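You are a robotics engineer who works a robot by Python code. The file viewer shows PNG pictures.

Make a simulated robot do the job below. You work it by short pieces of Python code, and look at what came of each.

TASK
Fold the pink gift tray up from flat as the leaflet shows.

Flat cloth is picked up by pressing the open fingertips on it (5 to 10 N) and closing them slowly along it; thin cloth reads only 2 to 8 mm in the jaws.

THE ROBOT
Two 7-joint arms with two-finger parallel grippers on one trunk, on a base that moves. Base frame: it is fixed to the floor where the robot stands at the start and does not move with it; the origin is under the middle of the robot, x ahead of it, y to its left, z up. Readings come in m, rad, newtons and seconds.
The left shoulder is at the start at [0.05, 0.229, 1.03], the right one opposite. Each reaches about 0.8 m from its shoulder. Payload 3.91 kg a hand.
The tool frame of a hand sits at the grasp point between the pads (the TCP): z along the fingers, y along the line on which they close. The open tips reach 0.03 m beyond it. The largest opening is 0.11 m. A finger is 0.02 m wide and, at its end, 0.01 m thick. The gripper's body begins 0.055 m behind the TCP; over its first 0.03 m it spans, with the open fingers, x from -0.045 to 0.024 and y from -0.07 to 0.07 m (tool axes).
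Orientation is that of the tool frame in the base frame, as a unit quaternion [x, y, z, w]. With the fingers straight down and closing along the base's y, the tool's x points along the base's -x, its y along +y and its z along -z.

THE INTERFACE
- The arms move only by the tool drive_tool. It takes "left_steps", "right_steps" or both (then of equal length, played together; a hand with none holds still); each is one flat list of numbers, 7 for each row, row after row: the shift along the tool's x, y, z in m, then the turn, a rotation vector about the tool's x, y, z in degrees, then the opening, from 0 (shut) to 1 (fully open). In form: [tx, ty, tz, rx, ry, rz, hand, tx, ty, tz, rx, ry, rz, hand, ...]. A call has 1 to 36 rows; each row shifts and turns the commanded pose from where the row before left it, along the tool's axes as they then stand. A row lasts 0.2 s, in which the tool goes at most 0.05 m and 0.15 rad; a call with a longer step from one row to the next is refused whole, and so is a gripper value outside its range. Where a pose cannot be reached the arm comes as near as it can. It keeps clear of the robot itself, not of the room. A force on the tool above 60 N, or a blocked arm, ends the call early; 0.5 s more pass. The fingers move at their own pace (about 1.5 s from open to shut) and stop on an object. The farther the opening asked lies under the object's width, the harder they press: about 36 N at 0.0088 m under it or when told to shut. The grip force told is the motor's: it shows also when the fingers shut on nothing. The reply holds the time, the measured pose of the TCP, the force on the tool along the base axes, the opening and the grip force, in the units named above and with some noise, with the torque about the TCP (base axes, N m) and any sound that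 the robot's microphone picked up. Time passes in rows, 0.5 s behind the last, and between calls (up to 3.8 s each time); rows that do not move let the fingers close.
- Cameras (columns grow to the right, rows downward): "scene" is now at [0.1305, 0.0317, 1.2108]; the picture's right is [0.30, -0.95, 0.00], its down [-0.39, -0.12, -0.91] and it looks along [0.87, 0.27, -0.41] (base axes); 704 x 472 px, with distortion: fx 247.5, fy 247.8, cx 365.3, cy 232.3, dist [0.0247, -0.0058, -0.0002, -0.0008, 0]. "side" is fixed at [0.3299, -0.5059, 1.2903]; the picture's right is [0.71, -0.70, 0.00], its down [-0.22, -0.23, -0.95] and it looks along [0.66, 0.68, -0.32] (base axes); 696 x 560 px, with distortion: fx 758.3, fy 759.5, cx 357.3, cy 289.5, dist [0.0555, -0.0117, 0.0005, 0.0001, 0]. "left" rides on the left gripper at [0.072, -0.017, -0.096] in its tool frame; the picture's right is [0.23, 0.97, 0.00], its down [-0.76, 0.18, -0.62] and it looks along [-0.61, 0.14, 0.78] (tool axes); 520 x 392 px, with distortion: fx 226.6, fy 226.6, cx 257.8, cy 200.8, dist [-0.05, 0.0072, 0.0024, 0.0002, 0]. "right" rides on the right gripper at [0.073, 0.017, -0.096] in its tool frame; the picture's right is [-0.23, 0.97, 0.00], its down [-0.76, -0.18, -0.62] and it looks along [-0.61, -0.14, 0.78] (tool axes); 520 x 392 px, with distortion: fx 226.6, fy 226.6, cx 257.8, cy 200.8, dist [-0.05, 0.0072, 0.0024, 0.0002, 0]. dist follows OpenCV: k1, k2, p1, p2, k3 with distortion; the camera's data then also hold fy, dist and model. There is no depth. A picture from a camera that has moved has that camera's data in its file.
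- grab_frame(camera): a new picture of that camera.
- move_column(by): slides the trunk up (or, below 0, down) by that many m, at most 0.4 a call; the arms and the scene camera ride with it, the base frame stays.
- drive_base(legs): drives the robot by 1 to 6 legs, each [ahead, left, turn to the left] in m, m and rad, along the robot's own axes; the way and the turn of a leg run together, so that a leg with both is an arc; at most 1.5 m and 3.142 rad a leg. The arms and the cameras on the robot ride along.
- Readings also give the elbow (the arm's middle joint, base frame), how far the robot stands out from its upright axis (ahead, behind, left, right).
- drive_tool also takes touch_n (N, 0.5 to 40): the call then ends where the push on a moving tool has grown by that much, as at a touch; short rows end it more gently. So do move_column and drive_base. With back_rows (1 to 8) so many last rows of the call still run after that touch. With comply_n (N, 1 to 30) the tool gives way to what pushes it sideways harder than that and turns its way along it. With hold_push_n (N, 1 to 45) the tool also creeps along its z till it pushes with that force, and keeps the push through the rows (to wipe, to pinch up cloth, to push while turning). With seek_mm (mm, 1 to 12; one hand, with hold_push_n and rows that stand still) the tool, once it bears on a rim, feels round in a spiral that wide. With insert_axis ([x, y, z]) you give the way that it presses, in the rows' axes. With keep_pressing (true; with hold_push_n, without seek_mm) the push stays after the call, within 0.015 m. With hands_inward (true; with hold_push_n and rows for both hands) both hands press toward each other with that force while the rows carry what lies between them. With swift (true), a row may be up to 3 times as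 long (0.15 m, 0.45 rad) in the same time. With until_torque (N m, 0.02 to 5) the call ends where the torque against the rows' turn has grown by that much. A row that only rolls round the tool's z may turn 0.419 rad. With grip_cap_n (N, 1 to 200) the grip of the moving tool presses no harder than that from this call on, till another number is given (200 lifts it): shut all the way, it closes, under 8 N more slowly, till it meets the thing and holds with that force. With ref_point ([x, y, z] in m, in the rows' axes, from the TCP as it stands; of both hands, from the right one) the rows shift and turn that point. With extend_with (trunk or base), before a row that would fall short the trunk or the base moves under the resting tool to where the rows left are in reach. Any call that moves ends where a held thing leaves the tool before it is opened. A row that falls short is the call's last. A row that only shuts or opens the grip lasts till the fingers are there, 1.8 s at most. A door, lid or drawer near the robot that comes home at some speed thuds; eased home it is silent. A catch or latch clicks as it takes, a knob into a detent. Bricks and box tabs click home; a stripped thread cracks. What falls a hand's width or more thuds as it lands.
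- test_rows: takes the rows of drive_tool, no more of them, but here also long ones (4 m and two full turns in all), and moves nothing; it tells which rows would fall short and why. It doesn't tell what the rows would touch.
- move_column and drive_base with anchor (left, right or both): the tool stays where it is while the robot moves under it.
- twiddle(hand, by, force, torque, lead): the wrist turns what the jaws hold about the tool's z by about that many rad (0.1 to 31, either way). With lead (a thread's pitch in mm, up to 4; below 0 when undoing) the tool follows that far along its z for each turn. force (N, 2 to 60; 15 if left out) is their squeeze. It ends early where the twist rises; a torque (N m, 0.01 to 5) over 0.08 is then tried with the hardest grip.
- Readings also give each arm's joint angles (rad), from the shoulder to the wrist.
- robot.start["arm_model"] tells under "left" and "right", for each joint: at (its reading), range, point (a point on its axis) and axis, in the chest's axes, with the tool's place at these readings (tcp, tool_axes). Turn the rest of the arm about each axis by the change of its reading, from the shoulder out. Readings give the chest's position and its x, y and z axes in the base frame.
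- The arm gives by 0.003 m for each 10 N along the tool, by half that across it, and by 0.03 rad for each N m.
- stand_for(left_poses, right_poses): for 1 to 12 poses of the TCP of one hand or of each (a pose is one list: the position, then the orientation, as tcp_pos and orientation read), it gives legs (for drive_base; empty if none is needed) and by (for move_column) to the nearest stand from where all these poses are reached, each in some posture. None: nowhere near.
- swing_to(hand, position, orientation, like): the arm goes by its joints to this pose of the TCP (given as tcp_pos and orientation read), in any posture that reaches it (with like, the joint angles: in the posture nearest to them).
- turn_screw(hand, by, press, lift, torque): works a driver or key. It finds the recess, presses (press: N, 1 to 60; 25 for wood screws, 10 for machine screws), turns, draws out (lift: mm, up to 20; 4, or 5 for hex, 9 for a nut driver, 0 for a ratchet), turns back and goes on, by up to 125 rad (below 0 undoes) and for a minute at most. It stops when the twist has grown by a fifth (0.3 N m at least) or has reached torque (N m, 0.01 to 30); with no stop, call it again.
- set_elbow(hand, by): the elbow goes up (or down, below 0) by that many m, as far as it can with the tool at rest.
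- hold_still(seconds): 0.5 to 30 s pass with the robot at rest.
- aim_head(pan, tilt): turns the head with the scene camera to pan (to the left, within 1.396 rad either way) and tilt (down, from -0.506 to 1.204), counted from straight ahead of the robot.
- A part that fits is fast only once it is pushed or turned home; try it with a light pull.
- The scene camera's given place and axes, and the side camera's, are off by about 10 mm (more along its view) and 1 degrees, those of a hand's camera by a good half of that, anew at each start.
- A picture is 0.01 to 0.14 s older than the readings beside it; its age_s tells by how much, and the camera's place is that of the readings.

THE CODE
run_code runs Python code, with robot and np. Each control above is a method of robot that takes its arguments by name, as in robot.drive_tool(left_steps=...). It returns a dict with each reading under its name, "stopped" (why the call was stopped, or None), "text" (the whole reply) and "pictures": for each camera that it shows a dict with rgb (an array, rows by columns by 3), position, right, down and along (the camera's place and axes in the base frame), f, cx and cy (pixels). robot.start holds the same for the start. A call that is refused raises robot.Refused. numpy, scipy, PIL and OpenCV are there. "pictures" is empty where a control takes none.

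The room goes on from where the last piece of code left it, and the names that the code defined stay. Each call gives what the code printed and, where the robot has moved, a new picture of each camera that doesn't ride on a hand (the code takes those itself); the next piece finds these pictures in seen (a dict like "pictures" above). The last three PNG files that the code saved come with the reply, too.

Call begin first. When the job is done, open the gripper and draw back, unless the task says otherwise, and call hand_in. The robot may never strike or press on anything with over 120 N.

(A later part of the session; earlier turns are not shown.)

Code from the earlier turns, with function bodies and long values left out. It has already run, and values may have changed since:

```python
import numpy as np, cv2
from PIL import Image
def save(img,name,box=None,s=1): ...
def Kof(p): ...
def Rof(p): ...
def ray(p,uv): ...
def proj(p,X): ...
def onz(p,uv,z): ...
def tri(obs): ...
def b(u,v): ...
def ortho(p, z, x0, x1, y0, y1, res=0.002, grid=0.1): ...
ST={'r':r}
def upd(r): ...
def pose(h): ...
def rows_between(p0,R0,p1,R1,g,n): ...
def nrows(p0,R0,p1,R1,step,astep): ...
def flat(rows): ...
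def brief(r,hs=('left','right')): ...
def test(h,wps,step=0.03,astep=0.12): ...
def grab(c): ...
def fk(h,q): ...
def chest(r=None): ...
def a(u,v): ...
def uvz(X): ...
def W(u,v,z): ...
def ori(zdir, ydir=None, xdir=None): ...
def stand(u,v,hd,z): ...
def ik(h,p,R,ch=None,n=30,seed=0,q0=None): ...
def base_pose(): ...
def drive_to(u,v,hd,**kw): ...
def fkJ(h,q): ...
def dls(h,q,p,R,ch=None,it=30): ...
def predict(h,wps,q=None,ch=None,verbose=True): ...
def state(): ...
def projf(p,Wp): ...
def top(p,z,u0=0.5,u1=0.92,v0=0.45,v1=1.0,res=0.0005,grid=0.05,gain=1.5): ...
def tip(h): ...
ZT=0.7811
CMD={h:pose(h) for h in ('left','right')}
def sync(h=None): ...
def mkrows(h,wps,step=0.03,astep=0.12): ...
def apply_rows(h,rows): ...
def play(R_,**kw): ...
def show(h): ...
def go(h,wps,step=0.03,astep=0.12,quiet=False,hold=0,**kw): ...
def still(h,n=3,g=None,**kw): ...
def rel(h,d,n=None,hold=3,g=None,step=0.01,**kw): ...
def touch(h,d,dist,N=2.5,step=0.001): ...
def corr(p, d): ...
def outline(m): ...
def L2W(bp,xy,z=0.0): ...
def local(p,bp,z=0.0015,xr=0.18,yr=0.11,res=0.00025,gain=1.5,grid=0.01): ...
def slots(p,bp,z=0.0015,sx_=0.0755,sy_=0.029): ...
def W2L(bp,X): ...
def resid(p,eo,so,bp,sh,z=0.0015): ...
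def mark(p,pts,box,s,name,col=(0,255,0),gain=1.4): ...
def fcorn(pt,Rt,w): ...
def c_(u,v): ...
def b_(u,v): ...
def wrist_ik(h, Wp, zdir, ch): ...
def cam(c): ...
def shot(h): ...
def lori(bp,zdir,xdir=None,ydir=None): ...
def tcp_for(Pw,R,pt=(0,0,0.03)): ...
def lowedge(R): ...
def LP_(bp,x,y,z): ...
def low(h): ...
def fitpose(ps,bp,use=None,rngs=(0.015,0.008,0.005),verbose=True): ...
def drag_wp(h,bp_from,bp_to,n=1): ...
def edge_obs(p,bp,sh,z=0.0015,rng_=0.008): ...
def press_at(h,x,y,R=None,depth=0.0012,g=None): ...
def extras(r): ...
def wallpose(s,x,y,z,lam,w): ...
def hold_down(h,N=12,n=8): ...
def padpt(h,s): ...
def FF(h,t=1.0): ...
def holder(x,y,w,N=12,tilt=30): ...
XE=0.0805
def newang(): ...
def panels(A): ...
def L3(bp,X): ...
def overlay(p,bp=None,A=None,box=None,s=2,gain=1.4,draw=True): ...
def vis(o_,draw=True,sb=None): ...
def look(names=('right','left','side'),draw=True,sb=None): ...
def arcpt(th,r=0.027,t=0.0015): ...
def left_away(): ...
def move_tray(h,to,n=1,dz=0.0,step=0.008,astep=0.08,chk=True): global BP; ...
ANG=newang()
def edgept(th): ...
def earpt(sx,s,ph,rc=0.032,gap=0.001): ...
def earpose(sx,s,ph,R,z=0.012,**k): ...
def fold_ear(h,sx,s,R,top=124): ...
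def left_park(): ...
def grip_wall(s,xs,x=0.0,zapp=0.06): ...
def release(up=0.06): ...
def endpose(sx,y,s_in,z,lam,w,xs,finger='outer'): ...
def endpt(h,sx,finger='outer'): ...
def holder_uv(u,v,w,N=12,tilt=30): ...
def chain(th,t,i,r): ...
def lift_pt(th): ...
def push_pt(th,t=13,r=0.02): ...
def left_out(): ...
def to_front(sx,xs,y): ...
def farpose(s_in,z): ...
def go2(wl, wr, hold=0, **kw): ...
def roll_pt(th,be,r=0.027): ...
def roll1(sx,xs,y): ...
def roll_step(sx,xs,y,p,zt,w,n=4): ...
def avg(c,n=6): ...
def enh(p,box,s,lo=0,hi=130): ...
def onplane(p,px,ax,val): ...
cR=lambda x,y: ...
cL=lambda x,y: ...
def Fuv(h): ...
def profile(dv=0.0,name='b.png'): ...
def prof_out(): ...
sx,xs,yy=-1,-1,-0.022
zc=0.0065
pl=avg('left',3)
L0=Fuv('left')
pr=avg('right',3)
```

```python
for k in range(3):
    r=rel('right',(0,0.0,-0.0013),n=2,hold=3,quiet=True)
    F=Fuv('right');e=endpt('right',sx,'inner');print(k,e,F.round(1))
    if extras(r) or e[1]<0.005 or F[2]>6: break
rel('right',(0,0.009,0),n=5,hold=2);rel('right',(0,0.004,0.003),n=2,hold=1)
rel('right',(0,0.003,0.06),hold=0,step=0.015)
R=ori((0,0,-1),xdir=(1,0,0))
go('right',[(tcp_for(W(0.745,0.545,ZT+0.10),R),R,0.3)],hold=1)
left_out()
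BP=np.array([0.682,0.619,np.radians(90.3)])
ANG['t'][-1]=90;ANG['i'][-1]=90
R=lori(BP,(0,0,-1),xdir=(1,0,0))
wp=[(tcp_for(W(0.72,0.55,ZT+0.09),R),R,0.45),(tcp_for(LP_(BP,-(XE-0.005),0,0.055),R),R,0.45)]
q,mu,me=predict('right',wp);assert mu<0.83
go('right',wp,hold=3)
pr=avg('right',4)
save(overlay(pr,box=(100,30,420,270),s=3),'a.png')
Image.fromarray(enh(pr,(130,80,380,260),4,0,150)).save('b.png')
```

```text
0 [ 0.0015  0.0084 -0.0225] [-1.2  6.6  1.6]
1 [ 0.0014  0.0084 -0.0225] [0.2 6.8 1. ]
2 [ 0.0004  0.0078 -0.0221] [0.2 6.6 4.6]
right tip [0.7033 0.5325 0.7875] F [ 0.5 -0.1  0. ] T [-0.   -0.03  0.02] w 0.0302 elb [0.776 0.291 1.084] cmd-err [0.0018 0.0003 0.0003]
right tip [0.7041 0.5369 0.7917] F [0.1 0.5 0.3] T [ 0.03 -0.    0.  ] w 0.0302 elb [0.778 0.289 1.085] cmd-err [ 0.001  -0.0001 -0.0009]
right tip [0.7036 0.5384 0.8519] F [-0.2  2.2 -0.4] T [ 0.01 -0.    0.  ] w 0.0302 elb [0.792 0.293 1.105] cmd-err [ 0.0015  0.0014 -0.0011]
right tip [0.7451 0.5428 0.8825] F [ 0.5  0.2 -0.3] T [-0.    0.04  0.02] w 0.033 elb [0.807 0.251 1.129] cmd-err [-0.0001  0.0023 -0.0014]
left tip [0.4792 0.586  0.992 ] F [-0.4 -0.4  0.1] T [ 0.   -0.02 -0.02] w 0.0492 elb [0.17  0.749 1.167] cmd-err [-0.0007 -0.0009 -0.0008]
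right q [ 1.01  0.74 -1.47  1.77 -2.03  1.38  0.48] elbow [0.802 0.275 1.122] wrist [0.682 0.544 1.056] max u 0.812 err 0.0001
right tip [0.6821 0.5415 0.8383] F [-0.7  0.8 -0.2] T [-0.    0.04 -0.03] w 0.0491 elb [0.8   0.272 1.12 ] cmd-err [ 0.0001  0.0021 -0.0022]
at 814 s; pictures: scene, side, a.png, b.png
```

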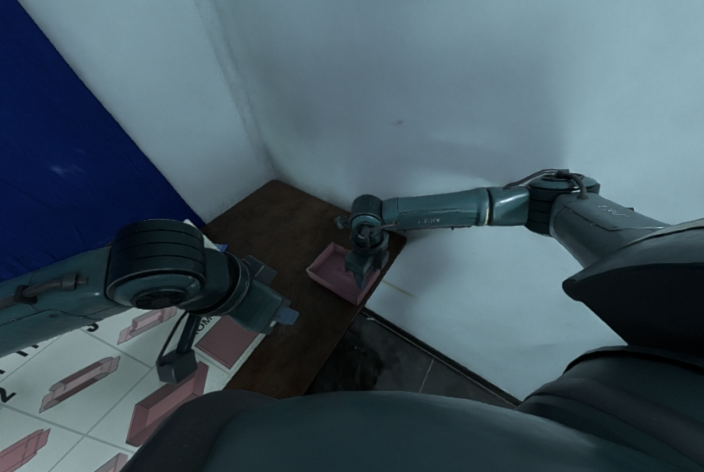

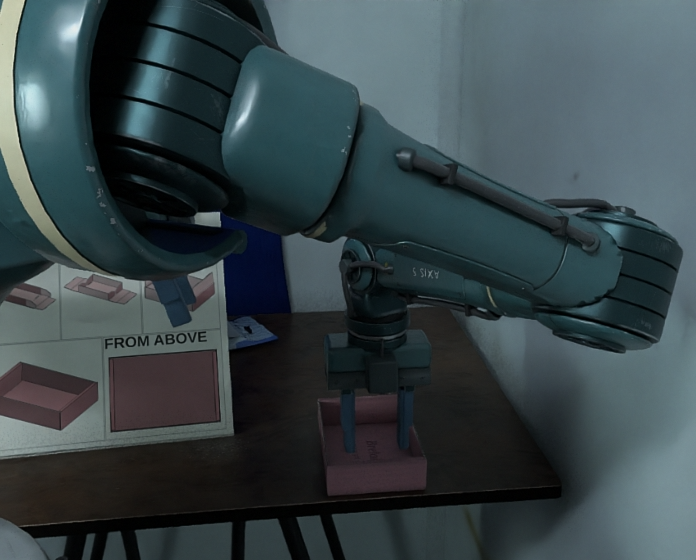

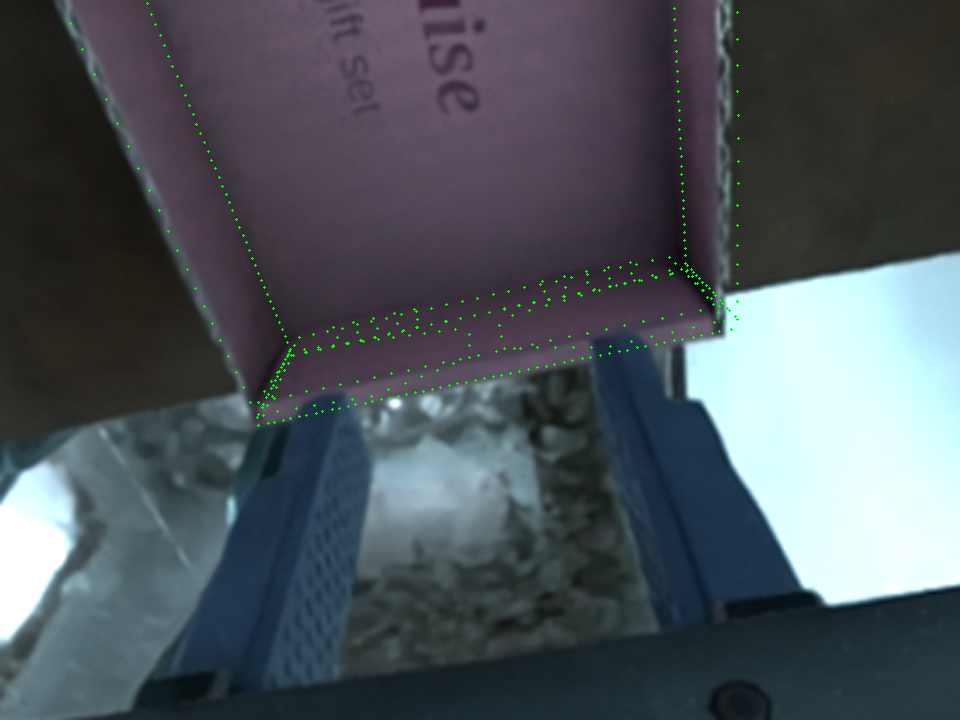

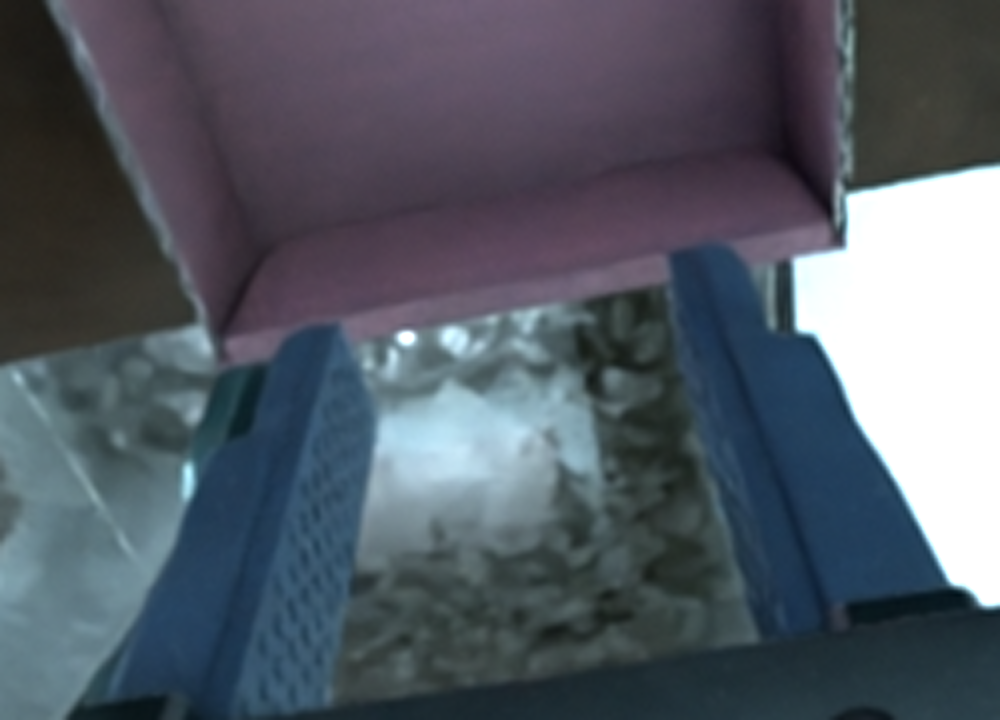

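```python
rel('right',(-0.001,0.002,-0.009),hold=2)
touch('right',(0,0,-1),0.012,N=2.5)
for k in range(8):
    r=rel('right',(0,0,-0.0012),n=2,hold=3,quiet=True)
    F=Fuv('right');p,R=pose('right');print(k,W2L(BP,p+R.apply([0,0,0.03])).round(4),F.round(1))
    if F[2]>11: break
pr=avg('right',3)
Image.fromarray(enh(pr,(150,100,380,260),4.5,0,150)).save('a.png')
```

```text
right tip [0.6819 0.5445 0.8284] F [ 0.7 -0.5  0. ] T [-0.   -0.01  0.02] w 0.0491 elb [0.797 0.274 1.115] cmd-err [-0.0006  0.0011 -0.0013]
  ! ["stopped in row 10 (right hand): the force on the tool changed by as much as was asked; the commanded pose now lies on the row's line, as far along as the tool got"]
right tip [0.6829 0.543  0.8191] F [0.8 0.4 1. ] T [ 0.02 -0.01  0.  ] w 0.0491 elb [0.796 0.274 1.111] cmd-err [0. 0. 0.]
0 [-0.076  -0.0007  0.0379] [-0.1  0.4  2.1]
  ! ['heard: click, click']
1 [-0.0755 -0.0006  0.0376] [0.1 0.  4.7]
2 [-0.0743  0.0004  0.0392] [ 1.6 -0.   6.7]
3 [-0.0742  0.0004  0.0391] [ 1.3 -0.7  9.3]
4 [-0.0742  0.0005  0.0391] [-0.8 -0.4 11. ]
at 823 s; pictures: scene, side, a.png
```

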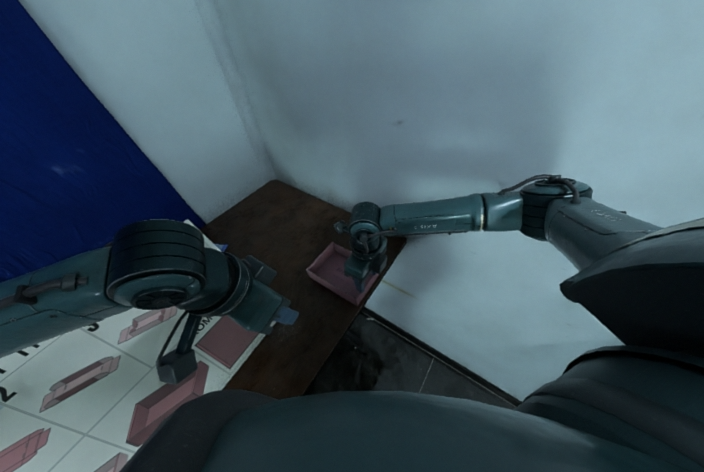

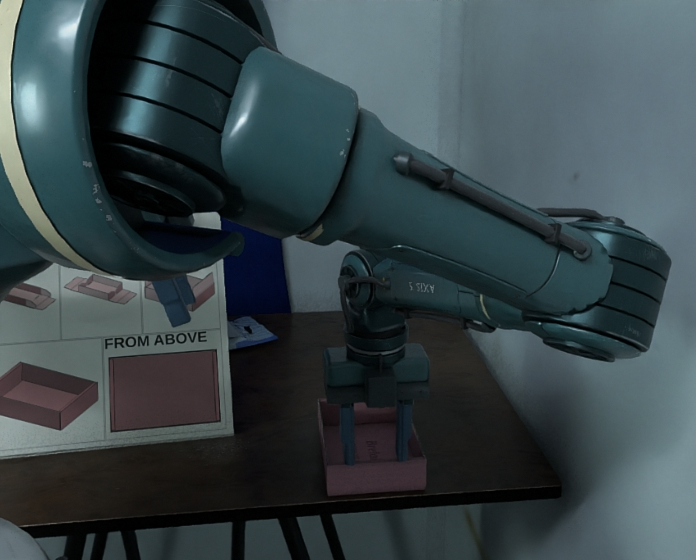

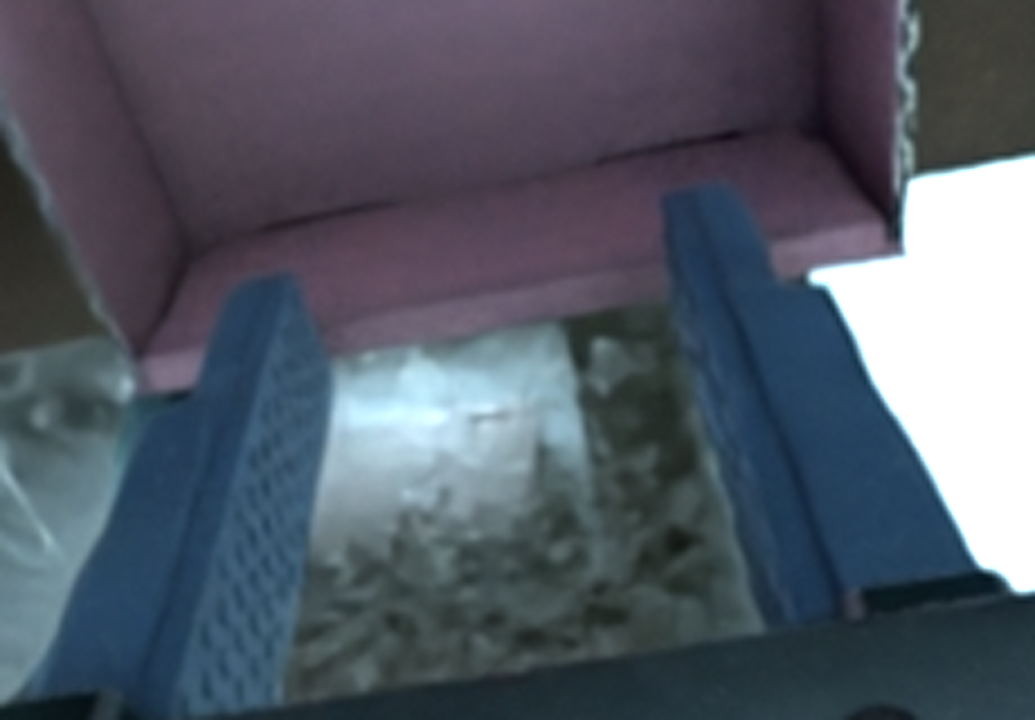

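```python
rel('right',(0,0,0.010),n=5,hold=1)
rel('right',(0,0.005,0.022),hold=1,g=0.25,quiet=True)
still('right',1,grip_cap_n=12)
BP=np.array([0.6818,0.619,np.radians(90.2)])
grip_wall(-1,1)
move_tray('right',(0.684,0.662,np.radians(90.2)),n=1,dz=0.0003,step=0.006)
rel('right',(0,0,-0.0006),n=2,hold=1)
release(0.07)
_=look(('right','side'),False,sb=(250,330,530,560))
```

```text
right tip [0.6818 0.5434 0.8245] F [1.2 0.1 0.5] T [0.02 0.01 0.05] w 0.0491 elb [0.798 0.273 1.113] cmd-err [ 0.0011 -0.0005 -0.0014]
right q [ 1.08  0.57 -1.4   1.35 -1.95  1.38  0.21] elbow [0.783 0.329 1.125] wrist [0.739 0.619 1.061] max u 0.797 err 0.0000
right tip [0.7388 0.6195 0.794 ] F [-0.5  0.3 -0.5] T [-0.02 -0.    0.  ] w 0.0272 elb [0.769 0.332 1.102] cmd-err [ 0.0003 -0.      0.0001]
right tip [0.738  0.619  0.7946] F [0.2 0.4 0.8] T [0.04 0.08 0.02] w 0.0007 elb [0.77  0.334 1.104] cmd-err [ 0.0011  0.0002 -0.0005]
grip 36.6
right q [ 1.06  0.37 -1.41  0.99 -1.96  1.28  0.07] elbow [0.743 0.376 1.106] wrist [0.741 0.662 1.014] max u 0.757 err 0.0000
right tip [0.7399 0.6655 0.7958] F [ 0.  -0.2 -0.1] T [-0.01 -0.01  0.02] w 0.0007 elb [0.742 0.377 1.104] cmd-err [ 0.0014 -0.0034 -0.0014]
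right tip [0.74   0.6647 0.7958] F [-0.7 -0.4  0.4] T [-0.03  0.   -0.02] w 0.0007 elb [0.741 0.377 1.108] cmd-err [ 0.0013 -0.0026 -0.002 ]
right tip [0.7397 0.6626 0.867 ] F [ 0.1 -0.2  0.6] T [0.02 0.   0.01] w 0.028 elb [0.768 0.367 1.134] cmd-err [ 0.0016 -0.0004 -0.0032]
at 837 s; pictures: scene, side, a.png, b.png
```

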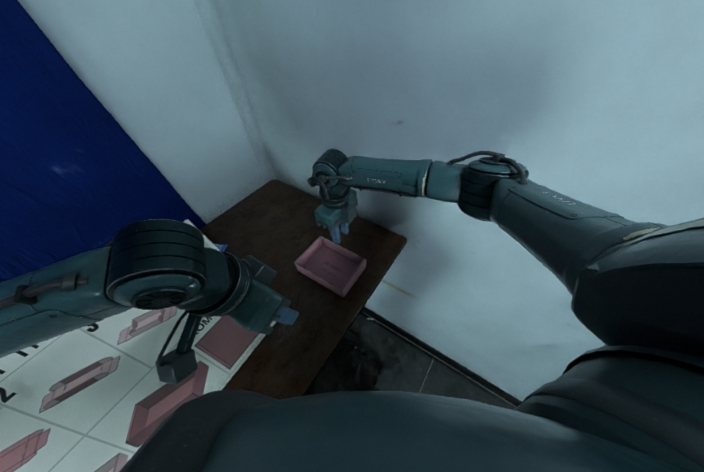

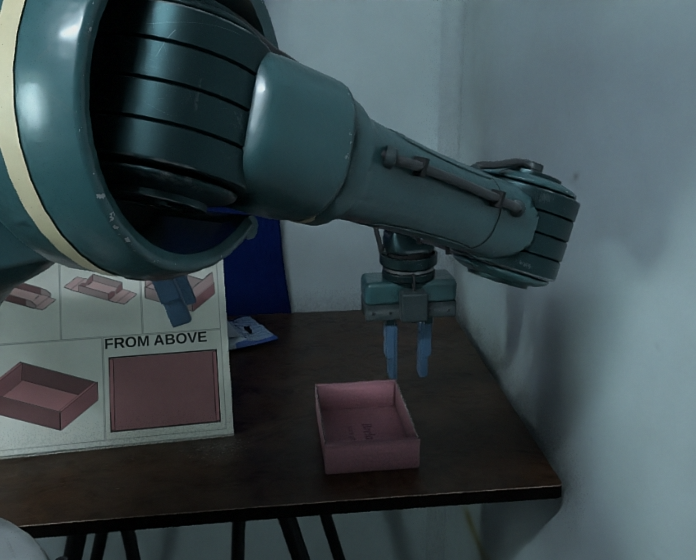

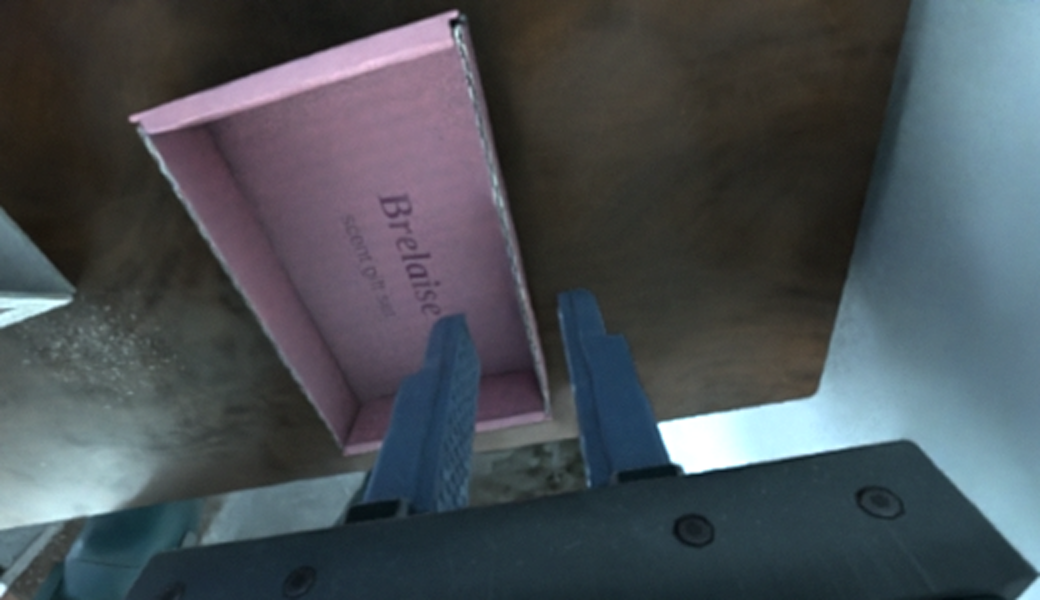

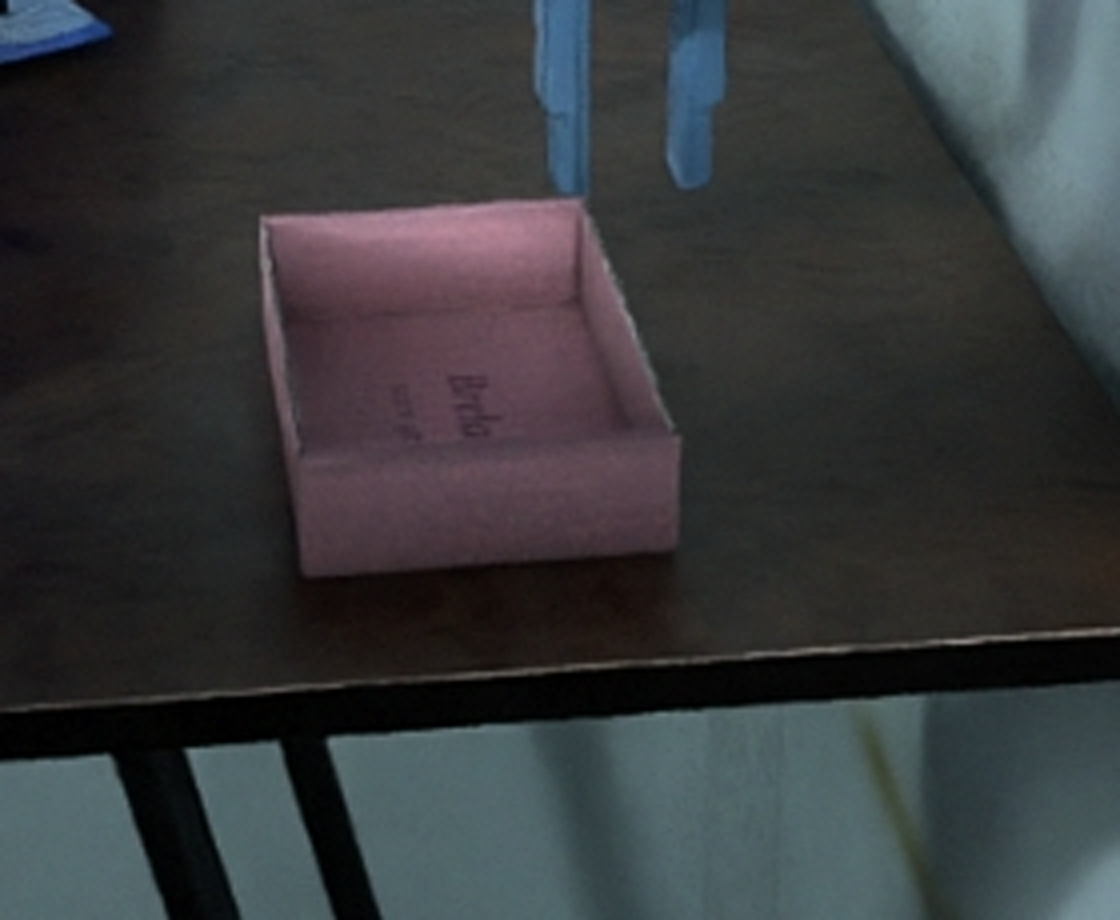

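```python
R=lori(BP,(0,0,-1),xdir=(1,0,0))
wp=[(tcp_for(LP_(BP,-0.068,0,0.075),R),R,0.9),(tcp_for(LP_(BP,-0.068,0,0.056),R),R,0.9)]
q,mu,me=predict('right',wp);assert mu<0.83
go('right',wp,hold=3)
pa=avg('right',6)
Image.fromarray(enh(pa,(130,80,380,260),4,0,150)).save('a.png')
R2=ori((0,0,-1),xdir=(1,0,0))
wp=[(CMD['right'][0]+W(0,0,0.02),None,0.9),(tcp_for(W(0.655,0.690,ZT+0.075),R2),R2,0.9),(tcp_for(W(0.655,0.700,ZT+0.056),R2),R2,0.9)]
q,mu,me=predict('right',wp);assert mu<0.83 and me<0.002
go('right',wp,hold=3)
pb=avg('right',6)
Image.fromarray(enh(pb,(40,20,440,290),2.8,0,150)).save('b.png')
```

```text
right q [ 1.03  0.6  -1.43  1.56 -2.01  1.4   0.4 ] elbow [0.783 0.316 1.116] wrist [0.684 0.594 1.057] max u 0.788 err 0.0000
right tip [0.683  0.5938 0.8375] F [-0.4  0.1 -0.3] T [ 0.    0.03 -0.05] w 0.0992 elb [0.784 0.316 1.117] cmd-err [ 0.0013  0.0001 -0.0004]
right q [ 1.02  0.21 -1.24  1.07 -2.13  1.48  1.8 ] elbow [0.707 0.406 1.095] wrist [0.655 0.7   1.057] max u 0.788 err 0.0000
right tip [0.6553 0.6998 0.8376] F [-0.3 -1.6  0.6] T [ 0.03  0.02 -0.02] w 0.0992 elb [0.705 0.406 1.092] cmd-err [-0.0003  0.0001 -0.0005]
at 843 s; pictures: scene, side, a.png, b.png
```

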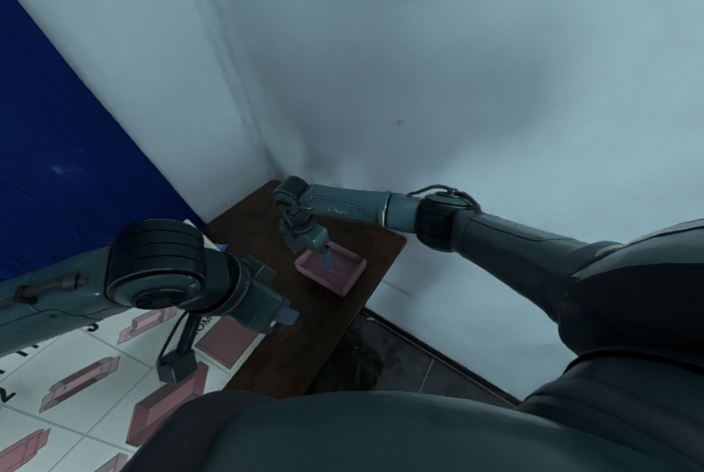

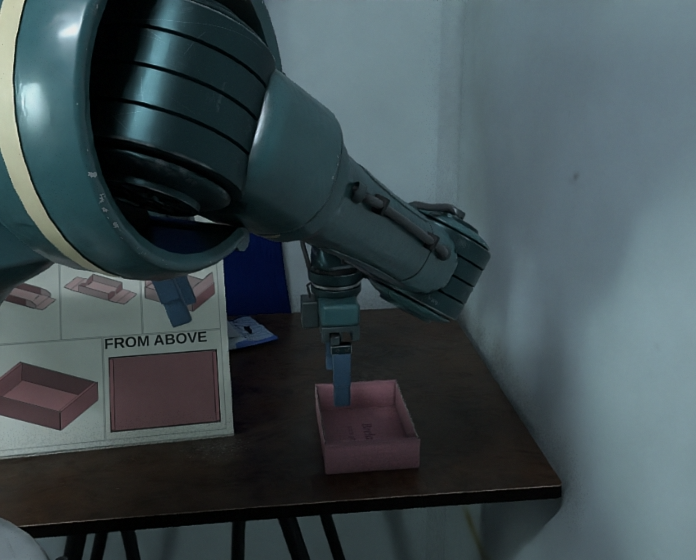

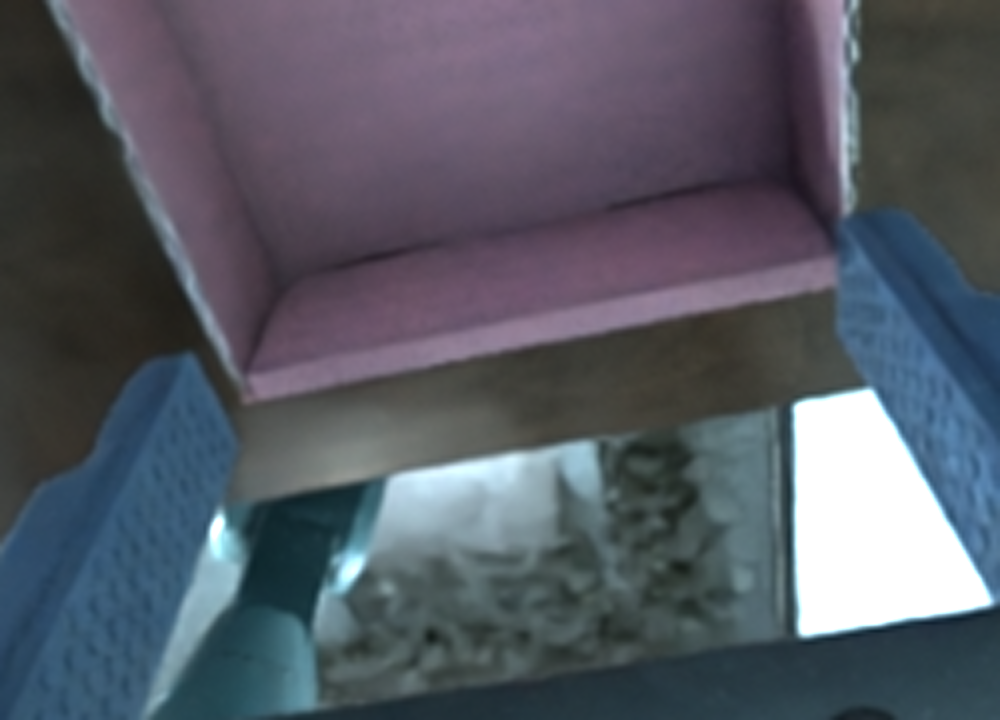

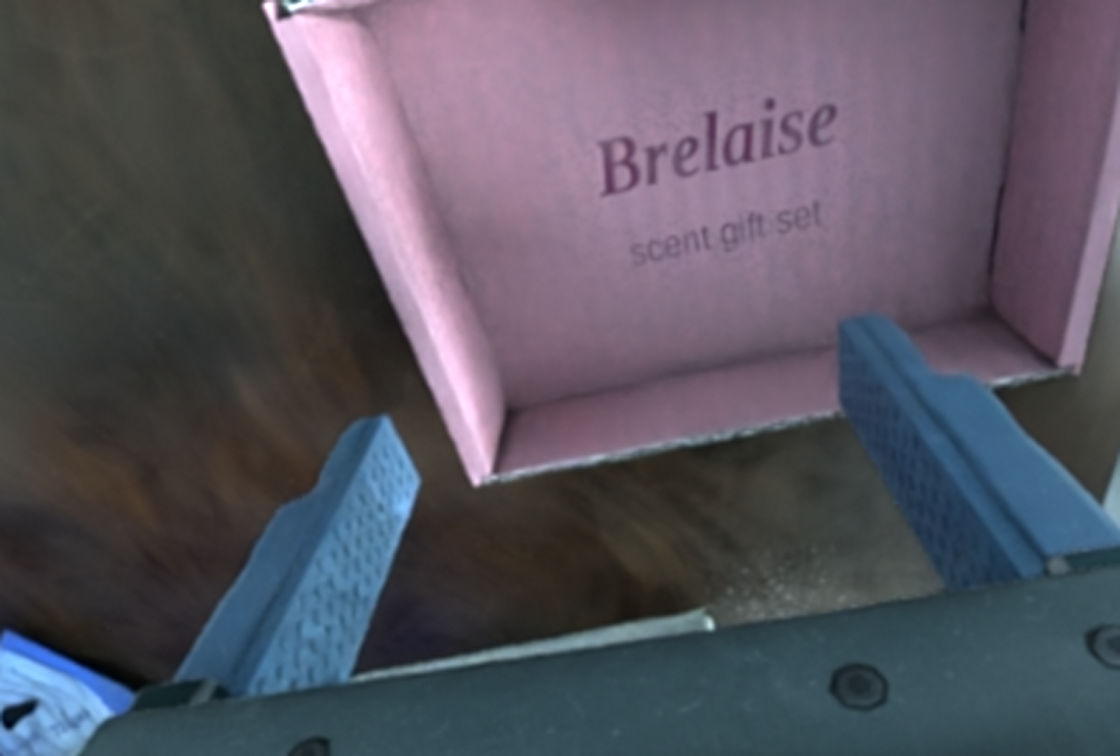

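```python
R2=ori((0,0,-1),xdir=(1,0,0))
wp=[(tcp_for(W(0.655,0.660,ZT+0.052),R2),R2,1.0)]
go('right',wp,hold=3)
pb=avg('right',8)
Image.fromarray(enh(pb,(10,10,260,260),4,30,170)).save('a.png')
R3=ori((0,0,-1),xdir=(1,-0.8,0))
wp=[(CMD['right'][0]+W(0,0,0.01),None,1.0),(tcp_for(W(0.665,0.72,ZT+0.056),R3),R3,1.0)]
q,mu,me=predict('right',wp)
if me<0.002 and mu<0.83 and q[6]<2.7:
    go('right',wp,hold=3)
    pc=avg('right',8)
    Image.fromarray(enh(pc,(80,30,380,270),3.5,30,170)).save('b.png')
```

```text
right tip [0.6524 0.6606 0.8341] F [ 0.5 -0.1  0.7] T [-0.   -0.01  0.02] w 0.1101 elb [0.73  0.374 1.084] cmd-err [ 0.0027 -0.0006 -0.001 ]
right q [ 1.02  0.12 -1.14  0.91 -2.21  1.48  2.37] elbow [0.687 0.422 1.095] wrist [0.665 0.72  1.057] max u 0.734 err 0.0001
right tip [0.6639 0.7211 0.8392] F [-0.2 -0.6  1. ] T [-0.01 -0.01  0.03] w 0.1101 elb [0.688 0.424 1.096] cmd-err [ 0.0011 -0.0011 -0.0021]
at 846 s; pictures: scene, side, a.png, b.png
```

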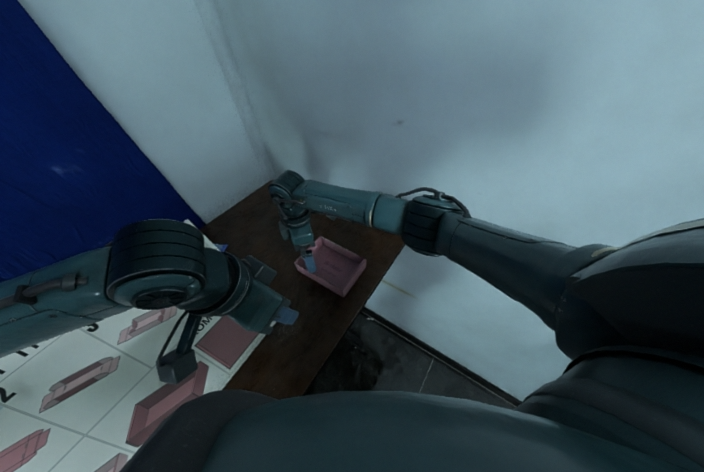

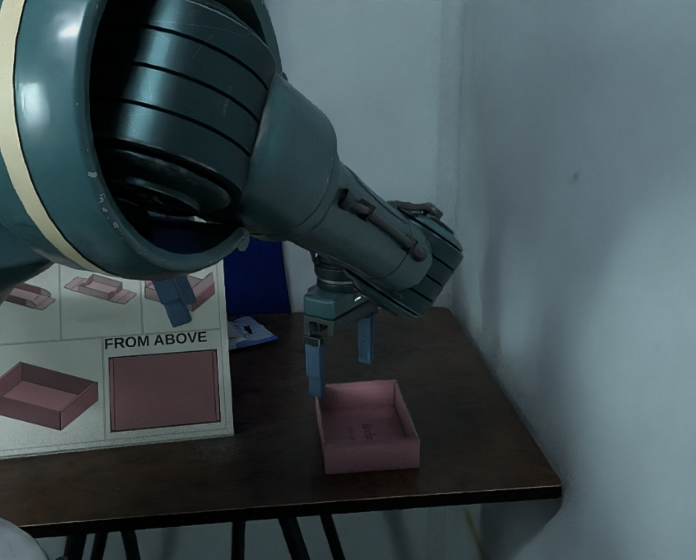

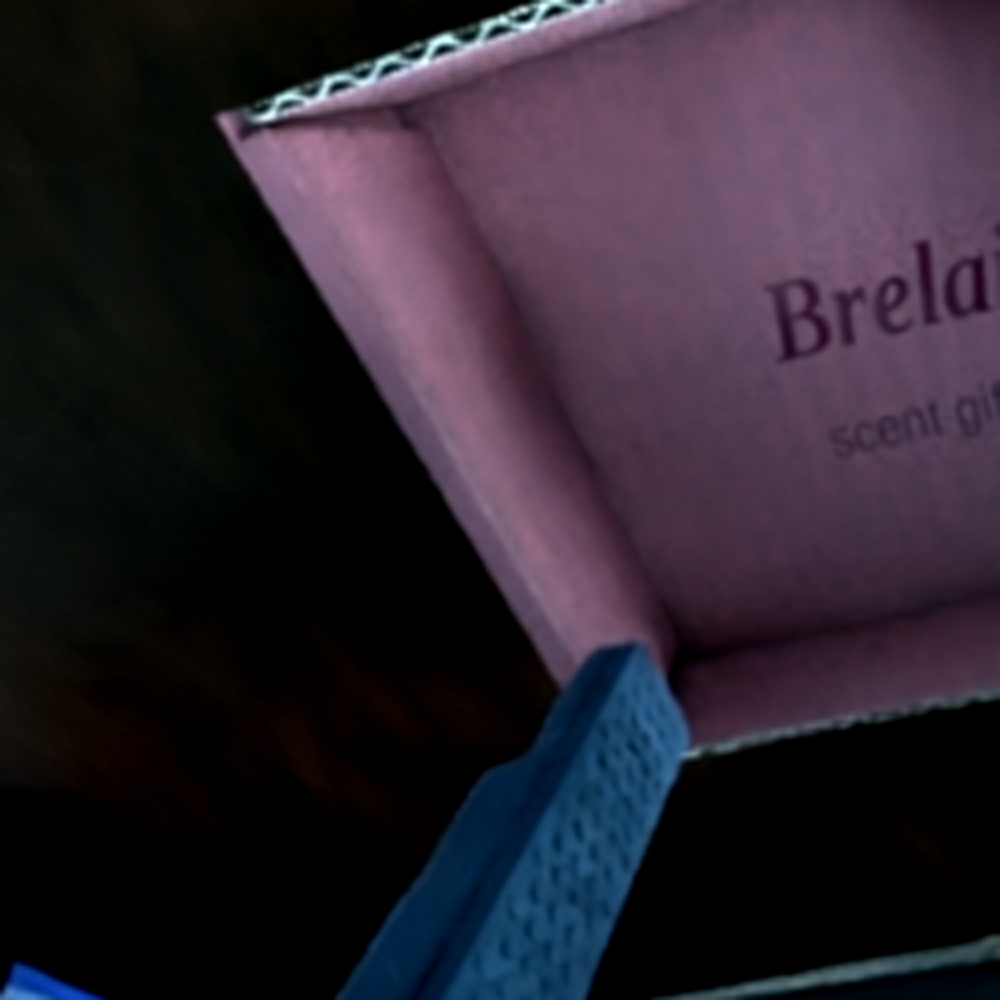

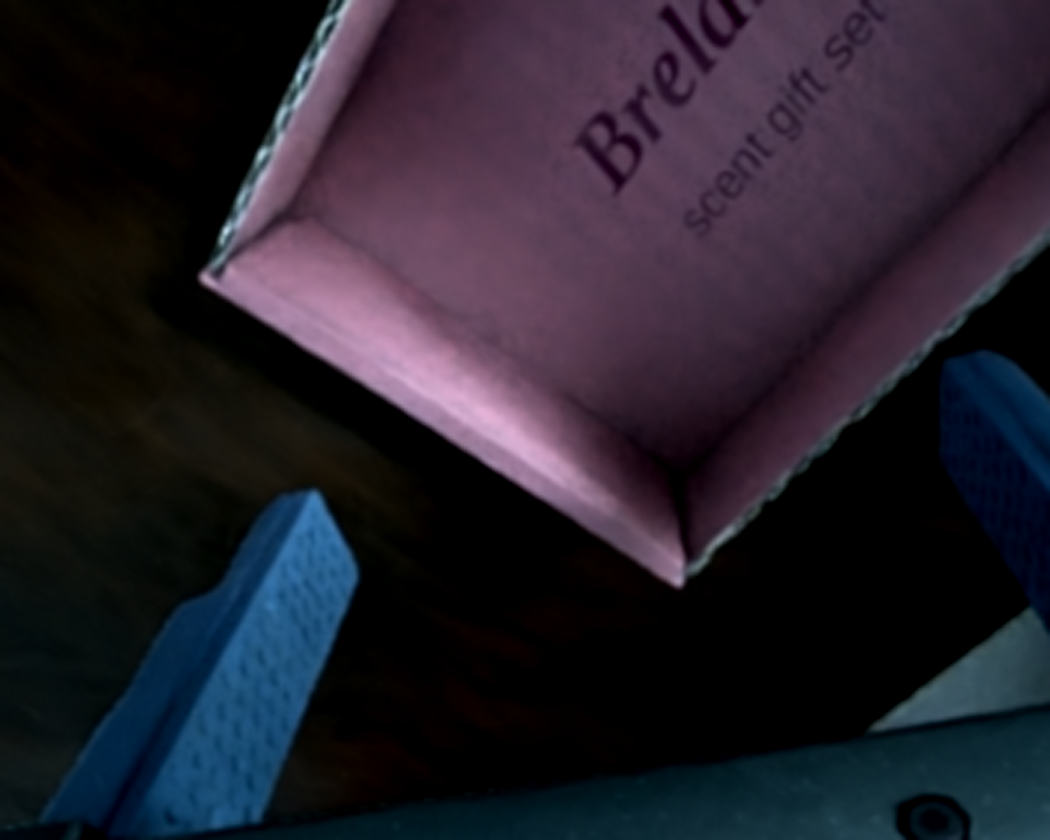

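```python
def onp(p,px,ax,val):
    o=np.array(p['position']);d=ray(p,px);a=W2L(BP,o);b=W2L(BP,o+d)-a
    return (a+(val-a[ax])/b[ax]*b).round(4)
wp=[(tcp_for(W(0.645,0.677,ZT+0.075),R2),R2,1.0)]
go('right',wp,hold=3)
pd_=avg('right',8)
T=top(pd_,ZT+0.0015) if False else None
def rect(p,z,xr=(-0.095,0.095),yr=(-0.07,0.07),res=0.00016):
    xs_=np.arange(xr[0],xr[1],res);ys_=np.arange(yr[1],yr[0],-res)
    X,Y=np.meshgrid(xs_,ys_);P_=np.c_[X.ravel(),Y.ravel(),np.full(X.size,z)]
    u,v=projf(p,L3(BP,P_))
    im=cv2.remap(p['rgb'].astype(np.float32),u.reshape(X.shape).astype(np.float32),v.reshape(X.shape).astype(np.float32),cv2.INTER_CUBIC)
    im=np.clip((im-20)/150*255,0,255).astype(np.uint8)
    for x in np.arange(-0.09,0.0901,0.005):
        c=int((x-xr[0])/res);cv2.line(im,(c,0),(c,22 if abs(round(x*200))%2==0 else 12),(0,255,0),1)
        cv2.line(im,(c,im.shape[0]//2-4),(c,im.shape[0]//2+4),(0,255,0),1)
    return im
Image.fromarray(rect(pd_,0.0015)).save('a.png')
Image.fromarray(rect(pd_,0.0395)).save('b.png')
print(W2L(BP,np.array(pd_['position'])))
```

```text
right tip [0.6442 0.6774 0.8572] F [-0.5 -0.4 -0.2] T [ 0.02  0.04 -0.02] w 0.1101 elb [0.727 0.391 1.09 ] cmd-err [ 0.001  -0.0002 -0.0011]
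[-0.0007 -0.0289  0.2019]
at 848 s; pictures: scene, side, a.png, b.png
```

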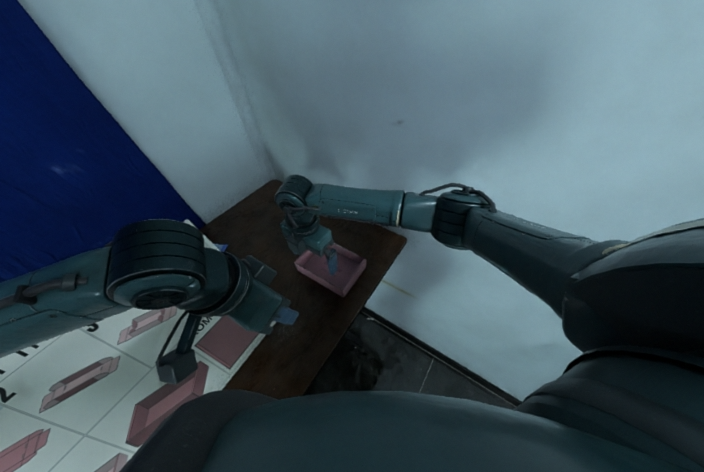

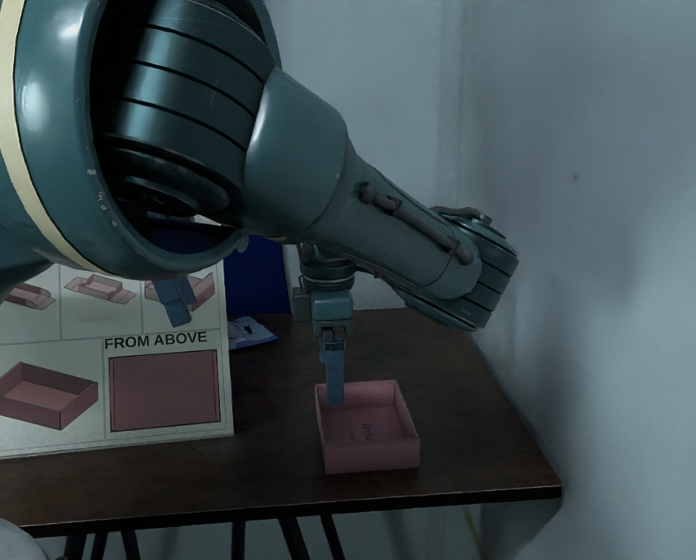

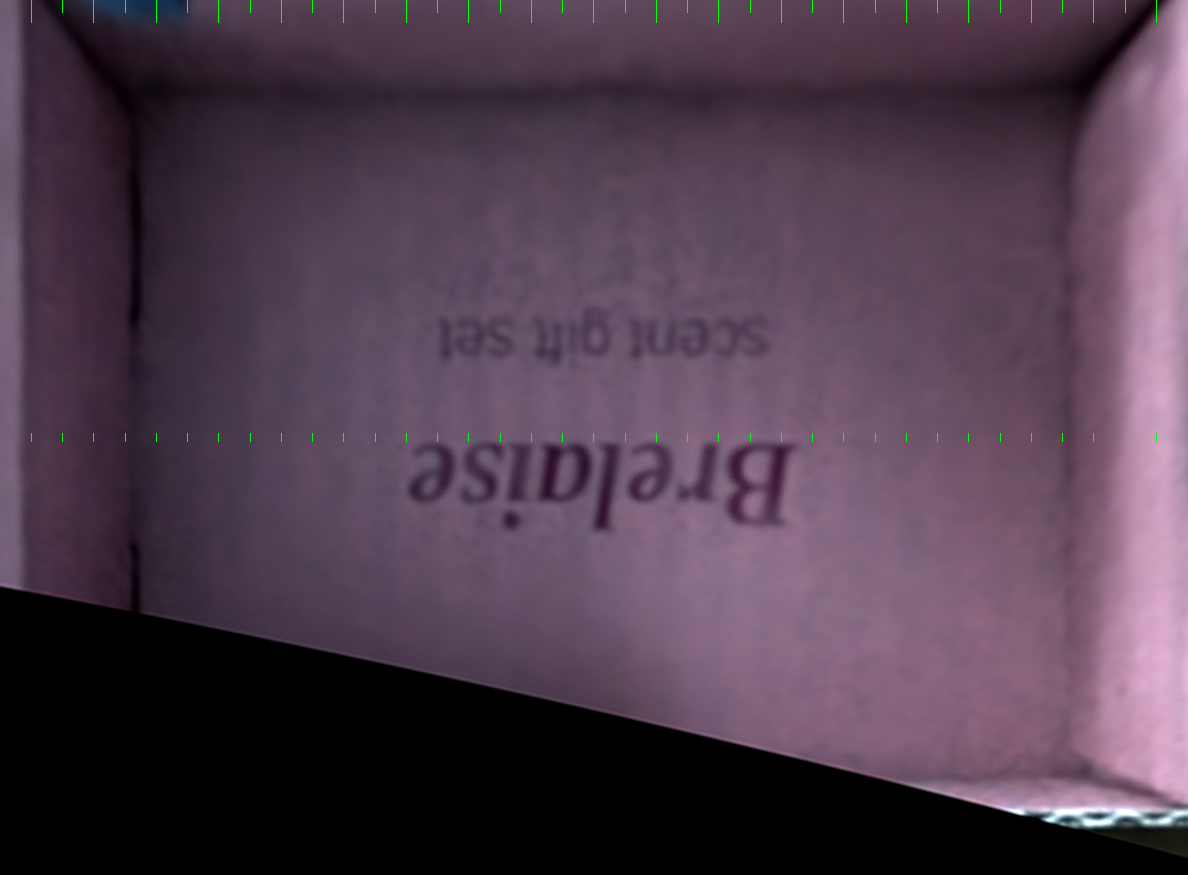

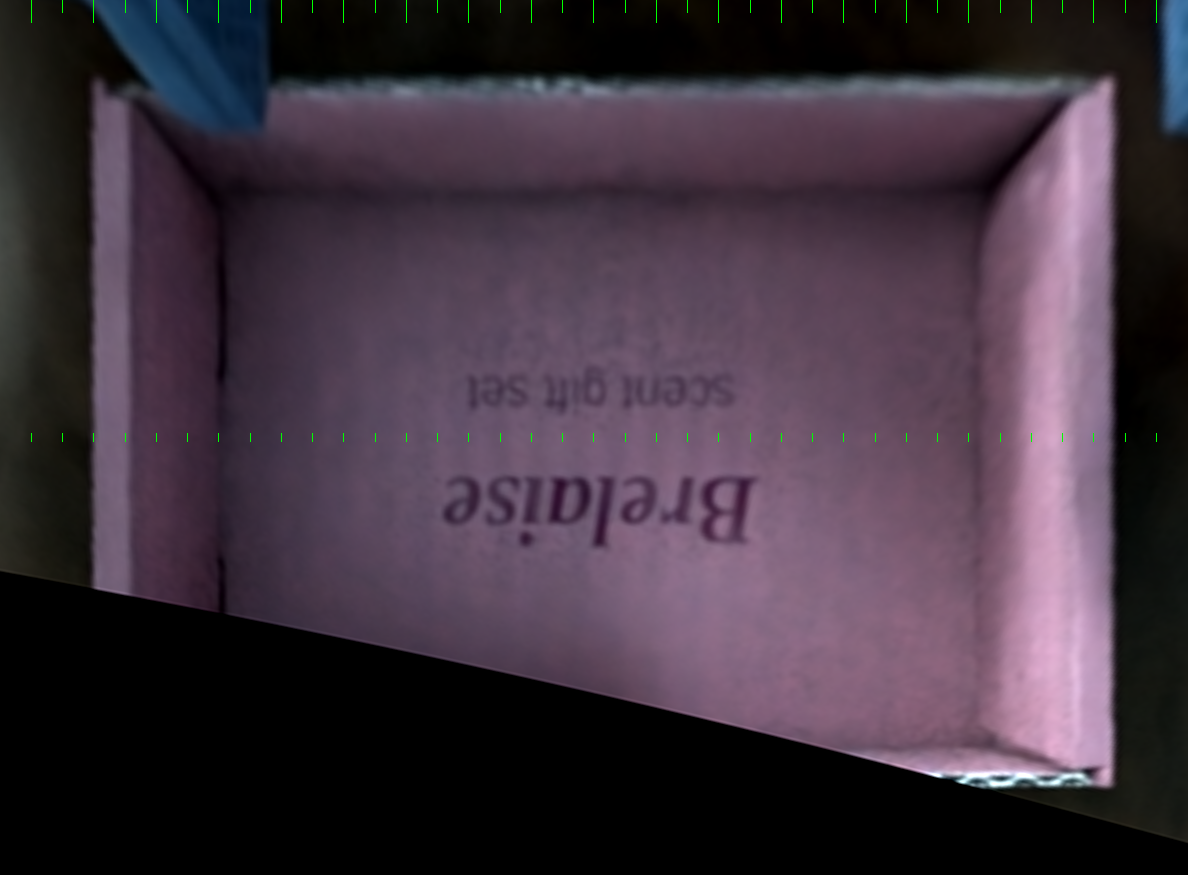

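```python
BP=np.array([0.684,0.6635,np.radians(90.2)])
R=lori(BP,(0,0,-1),xdir=(1,0,0))
wp=[(tcp_for(LP_(BP,XE-0.006,0,0.075),R),R,0.45),(tcp_for(LP_(BP,XE-0.006,0,0.047),R),R,0.45)]
q,mu,me=predict('right',wp);assert mu<0.83 and me<0.002
go('right',wp[:1],hold=1);go('right',wp[1:],step=0.01,hold=3)
p,R_=pose('right');print(W2L(BP,p+R_.apply([0,0,0.03])).round(4))
touch('right',(0,0,-1),0.013,N=2.5)
for k in range(8):
    r=rel('right',(0,0,-0.0012),n=2,hold=3,quiet=True)
    F=Fuv('right');p,R_=pose('right');print(k,W2L(BP,p+R_.apply([0,0,0.03])).round(4),F.round(1))
    if F[2]>11: break
ps=avg('side',6)
Image.fromarray(enh(ps,(300,360,440,480),8,0,150)).save('a.png')
```

```text
right q [ 1.15  0.06 -1.39  0.66 -1.95  1.33  0.04] elbow [0.678 0.448 1.126] wrist [0.684 0.738 1.048] max u 0.724 err 0.0001
right tip [0.6824 0.7395 0.8572] F [-0.7 -0.   0.4] T [-0.02  0.01 -0.02] w 0.0588 elb [0.691 0.443 1.134] cmd-err [ 0.0014 -0.0016 -0.0011]
right tip [0.6835 0.7401 0.8293] F [ 0.  -0.5 -0.2] T [ 0.01 -0.    0.01] w 0.0491 elb [0.676 0.448 1.128] cmd-err [ 0.0003 -0.0021 -0.0012]
[0.0766 0.0003 0.0482]
  ! ['heard: click, click', "stopped in row 12 (right hand): the force on the tool changed by as much as was asked; the commanded pose now lies on the row's line, as far along as the tool got"]
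right tip [0.6832 0.7399 0.8199] F [-0.1 -0.1  1. ] T [0.   0.   0.01] w 0.0491 elb [0.673 0.451 1.122] cmd-err [ 0.0001 -0.0001  0.    ]
0 [0.0768 0.0012 0.0393] [0.4 0.2 2.2]
1 [0.077  0.0013 0.0392] [ 0.1 -0.4  6.4]
2 [0.0769 0.0012 0.0392] [-0.2 -0.2  8.1]
3 [0.0773 0.0012 0.0392] [-0.1  0.   9.7]
4 [0.0775 0.0013 0.0391] [-0.8 -0.9 12.1]
at 862 s; pictures: scene, side, a.png
```

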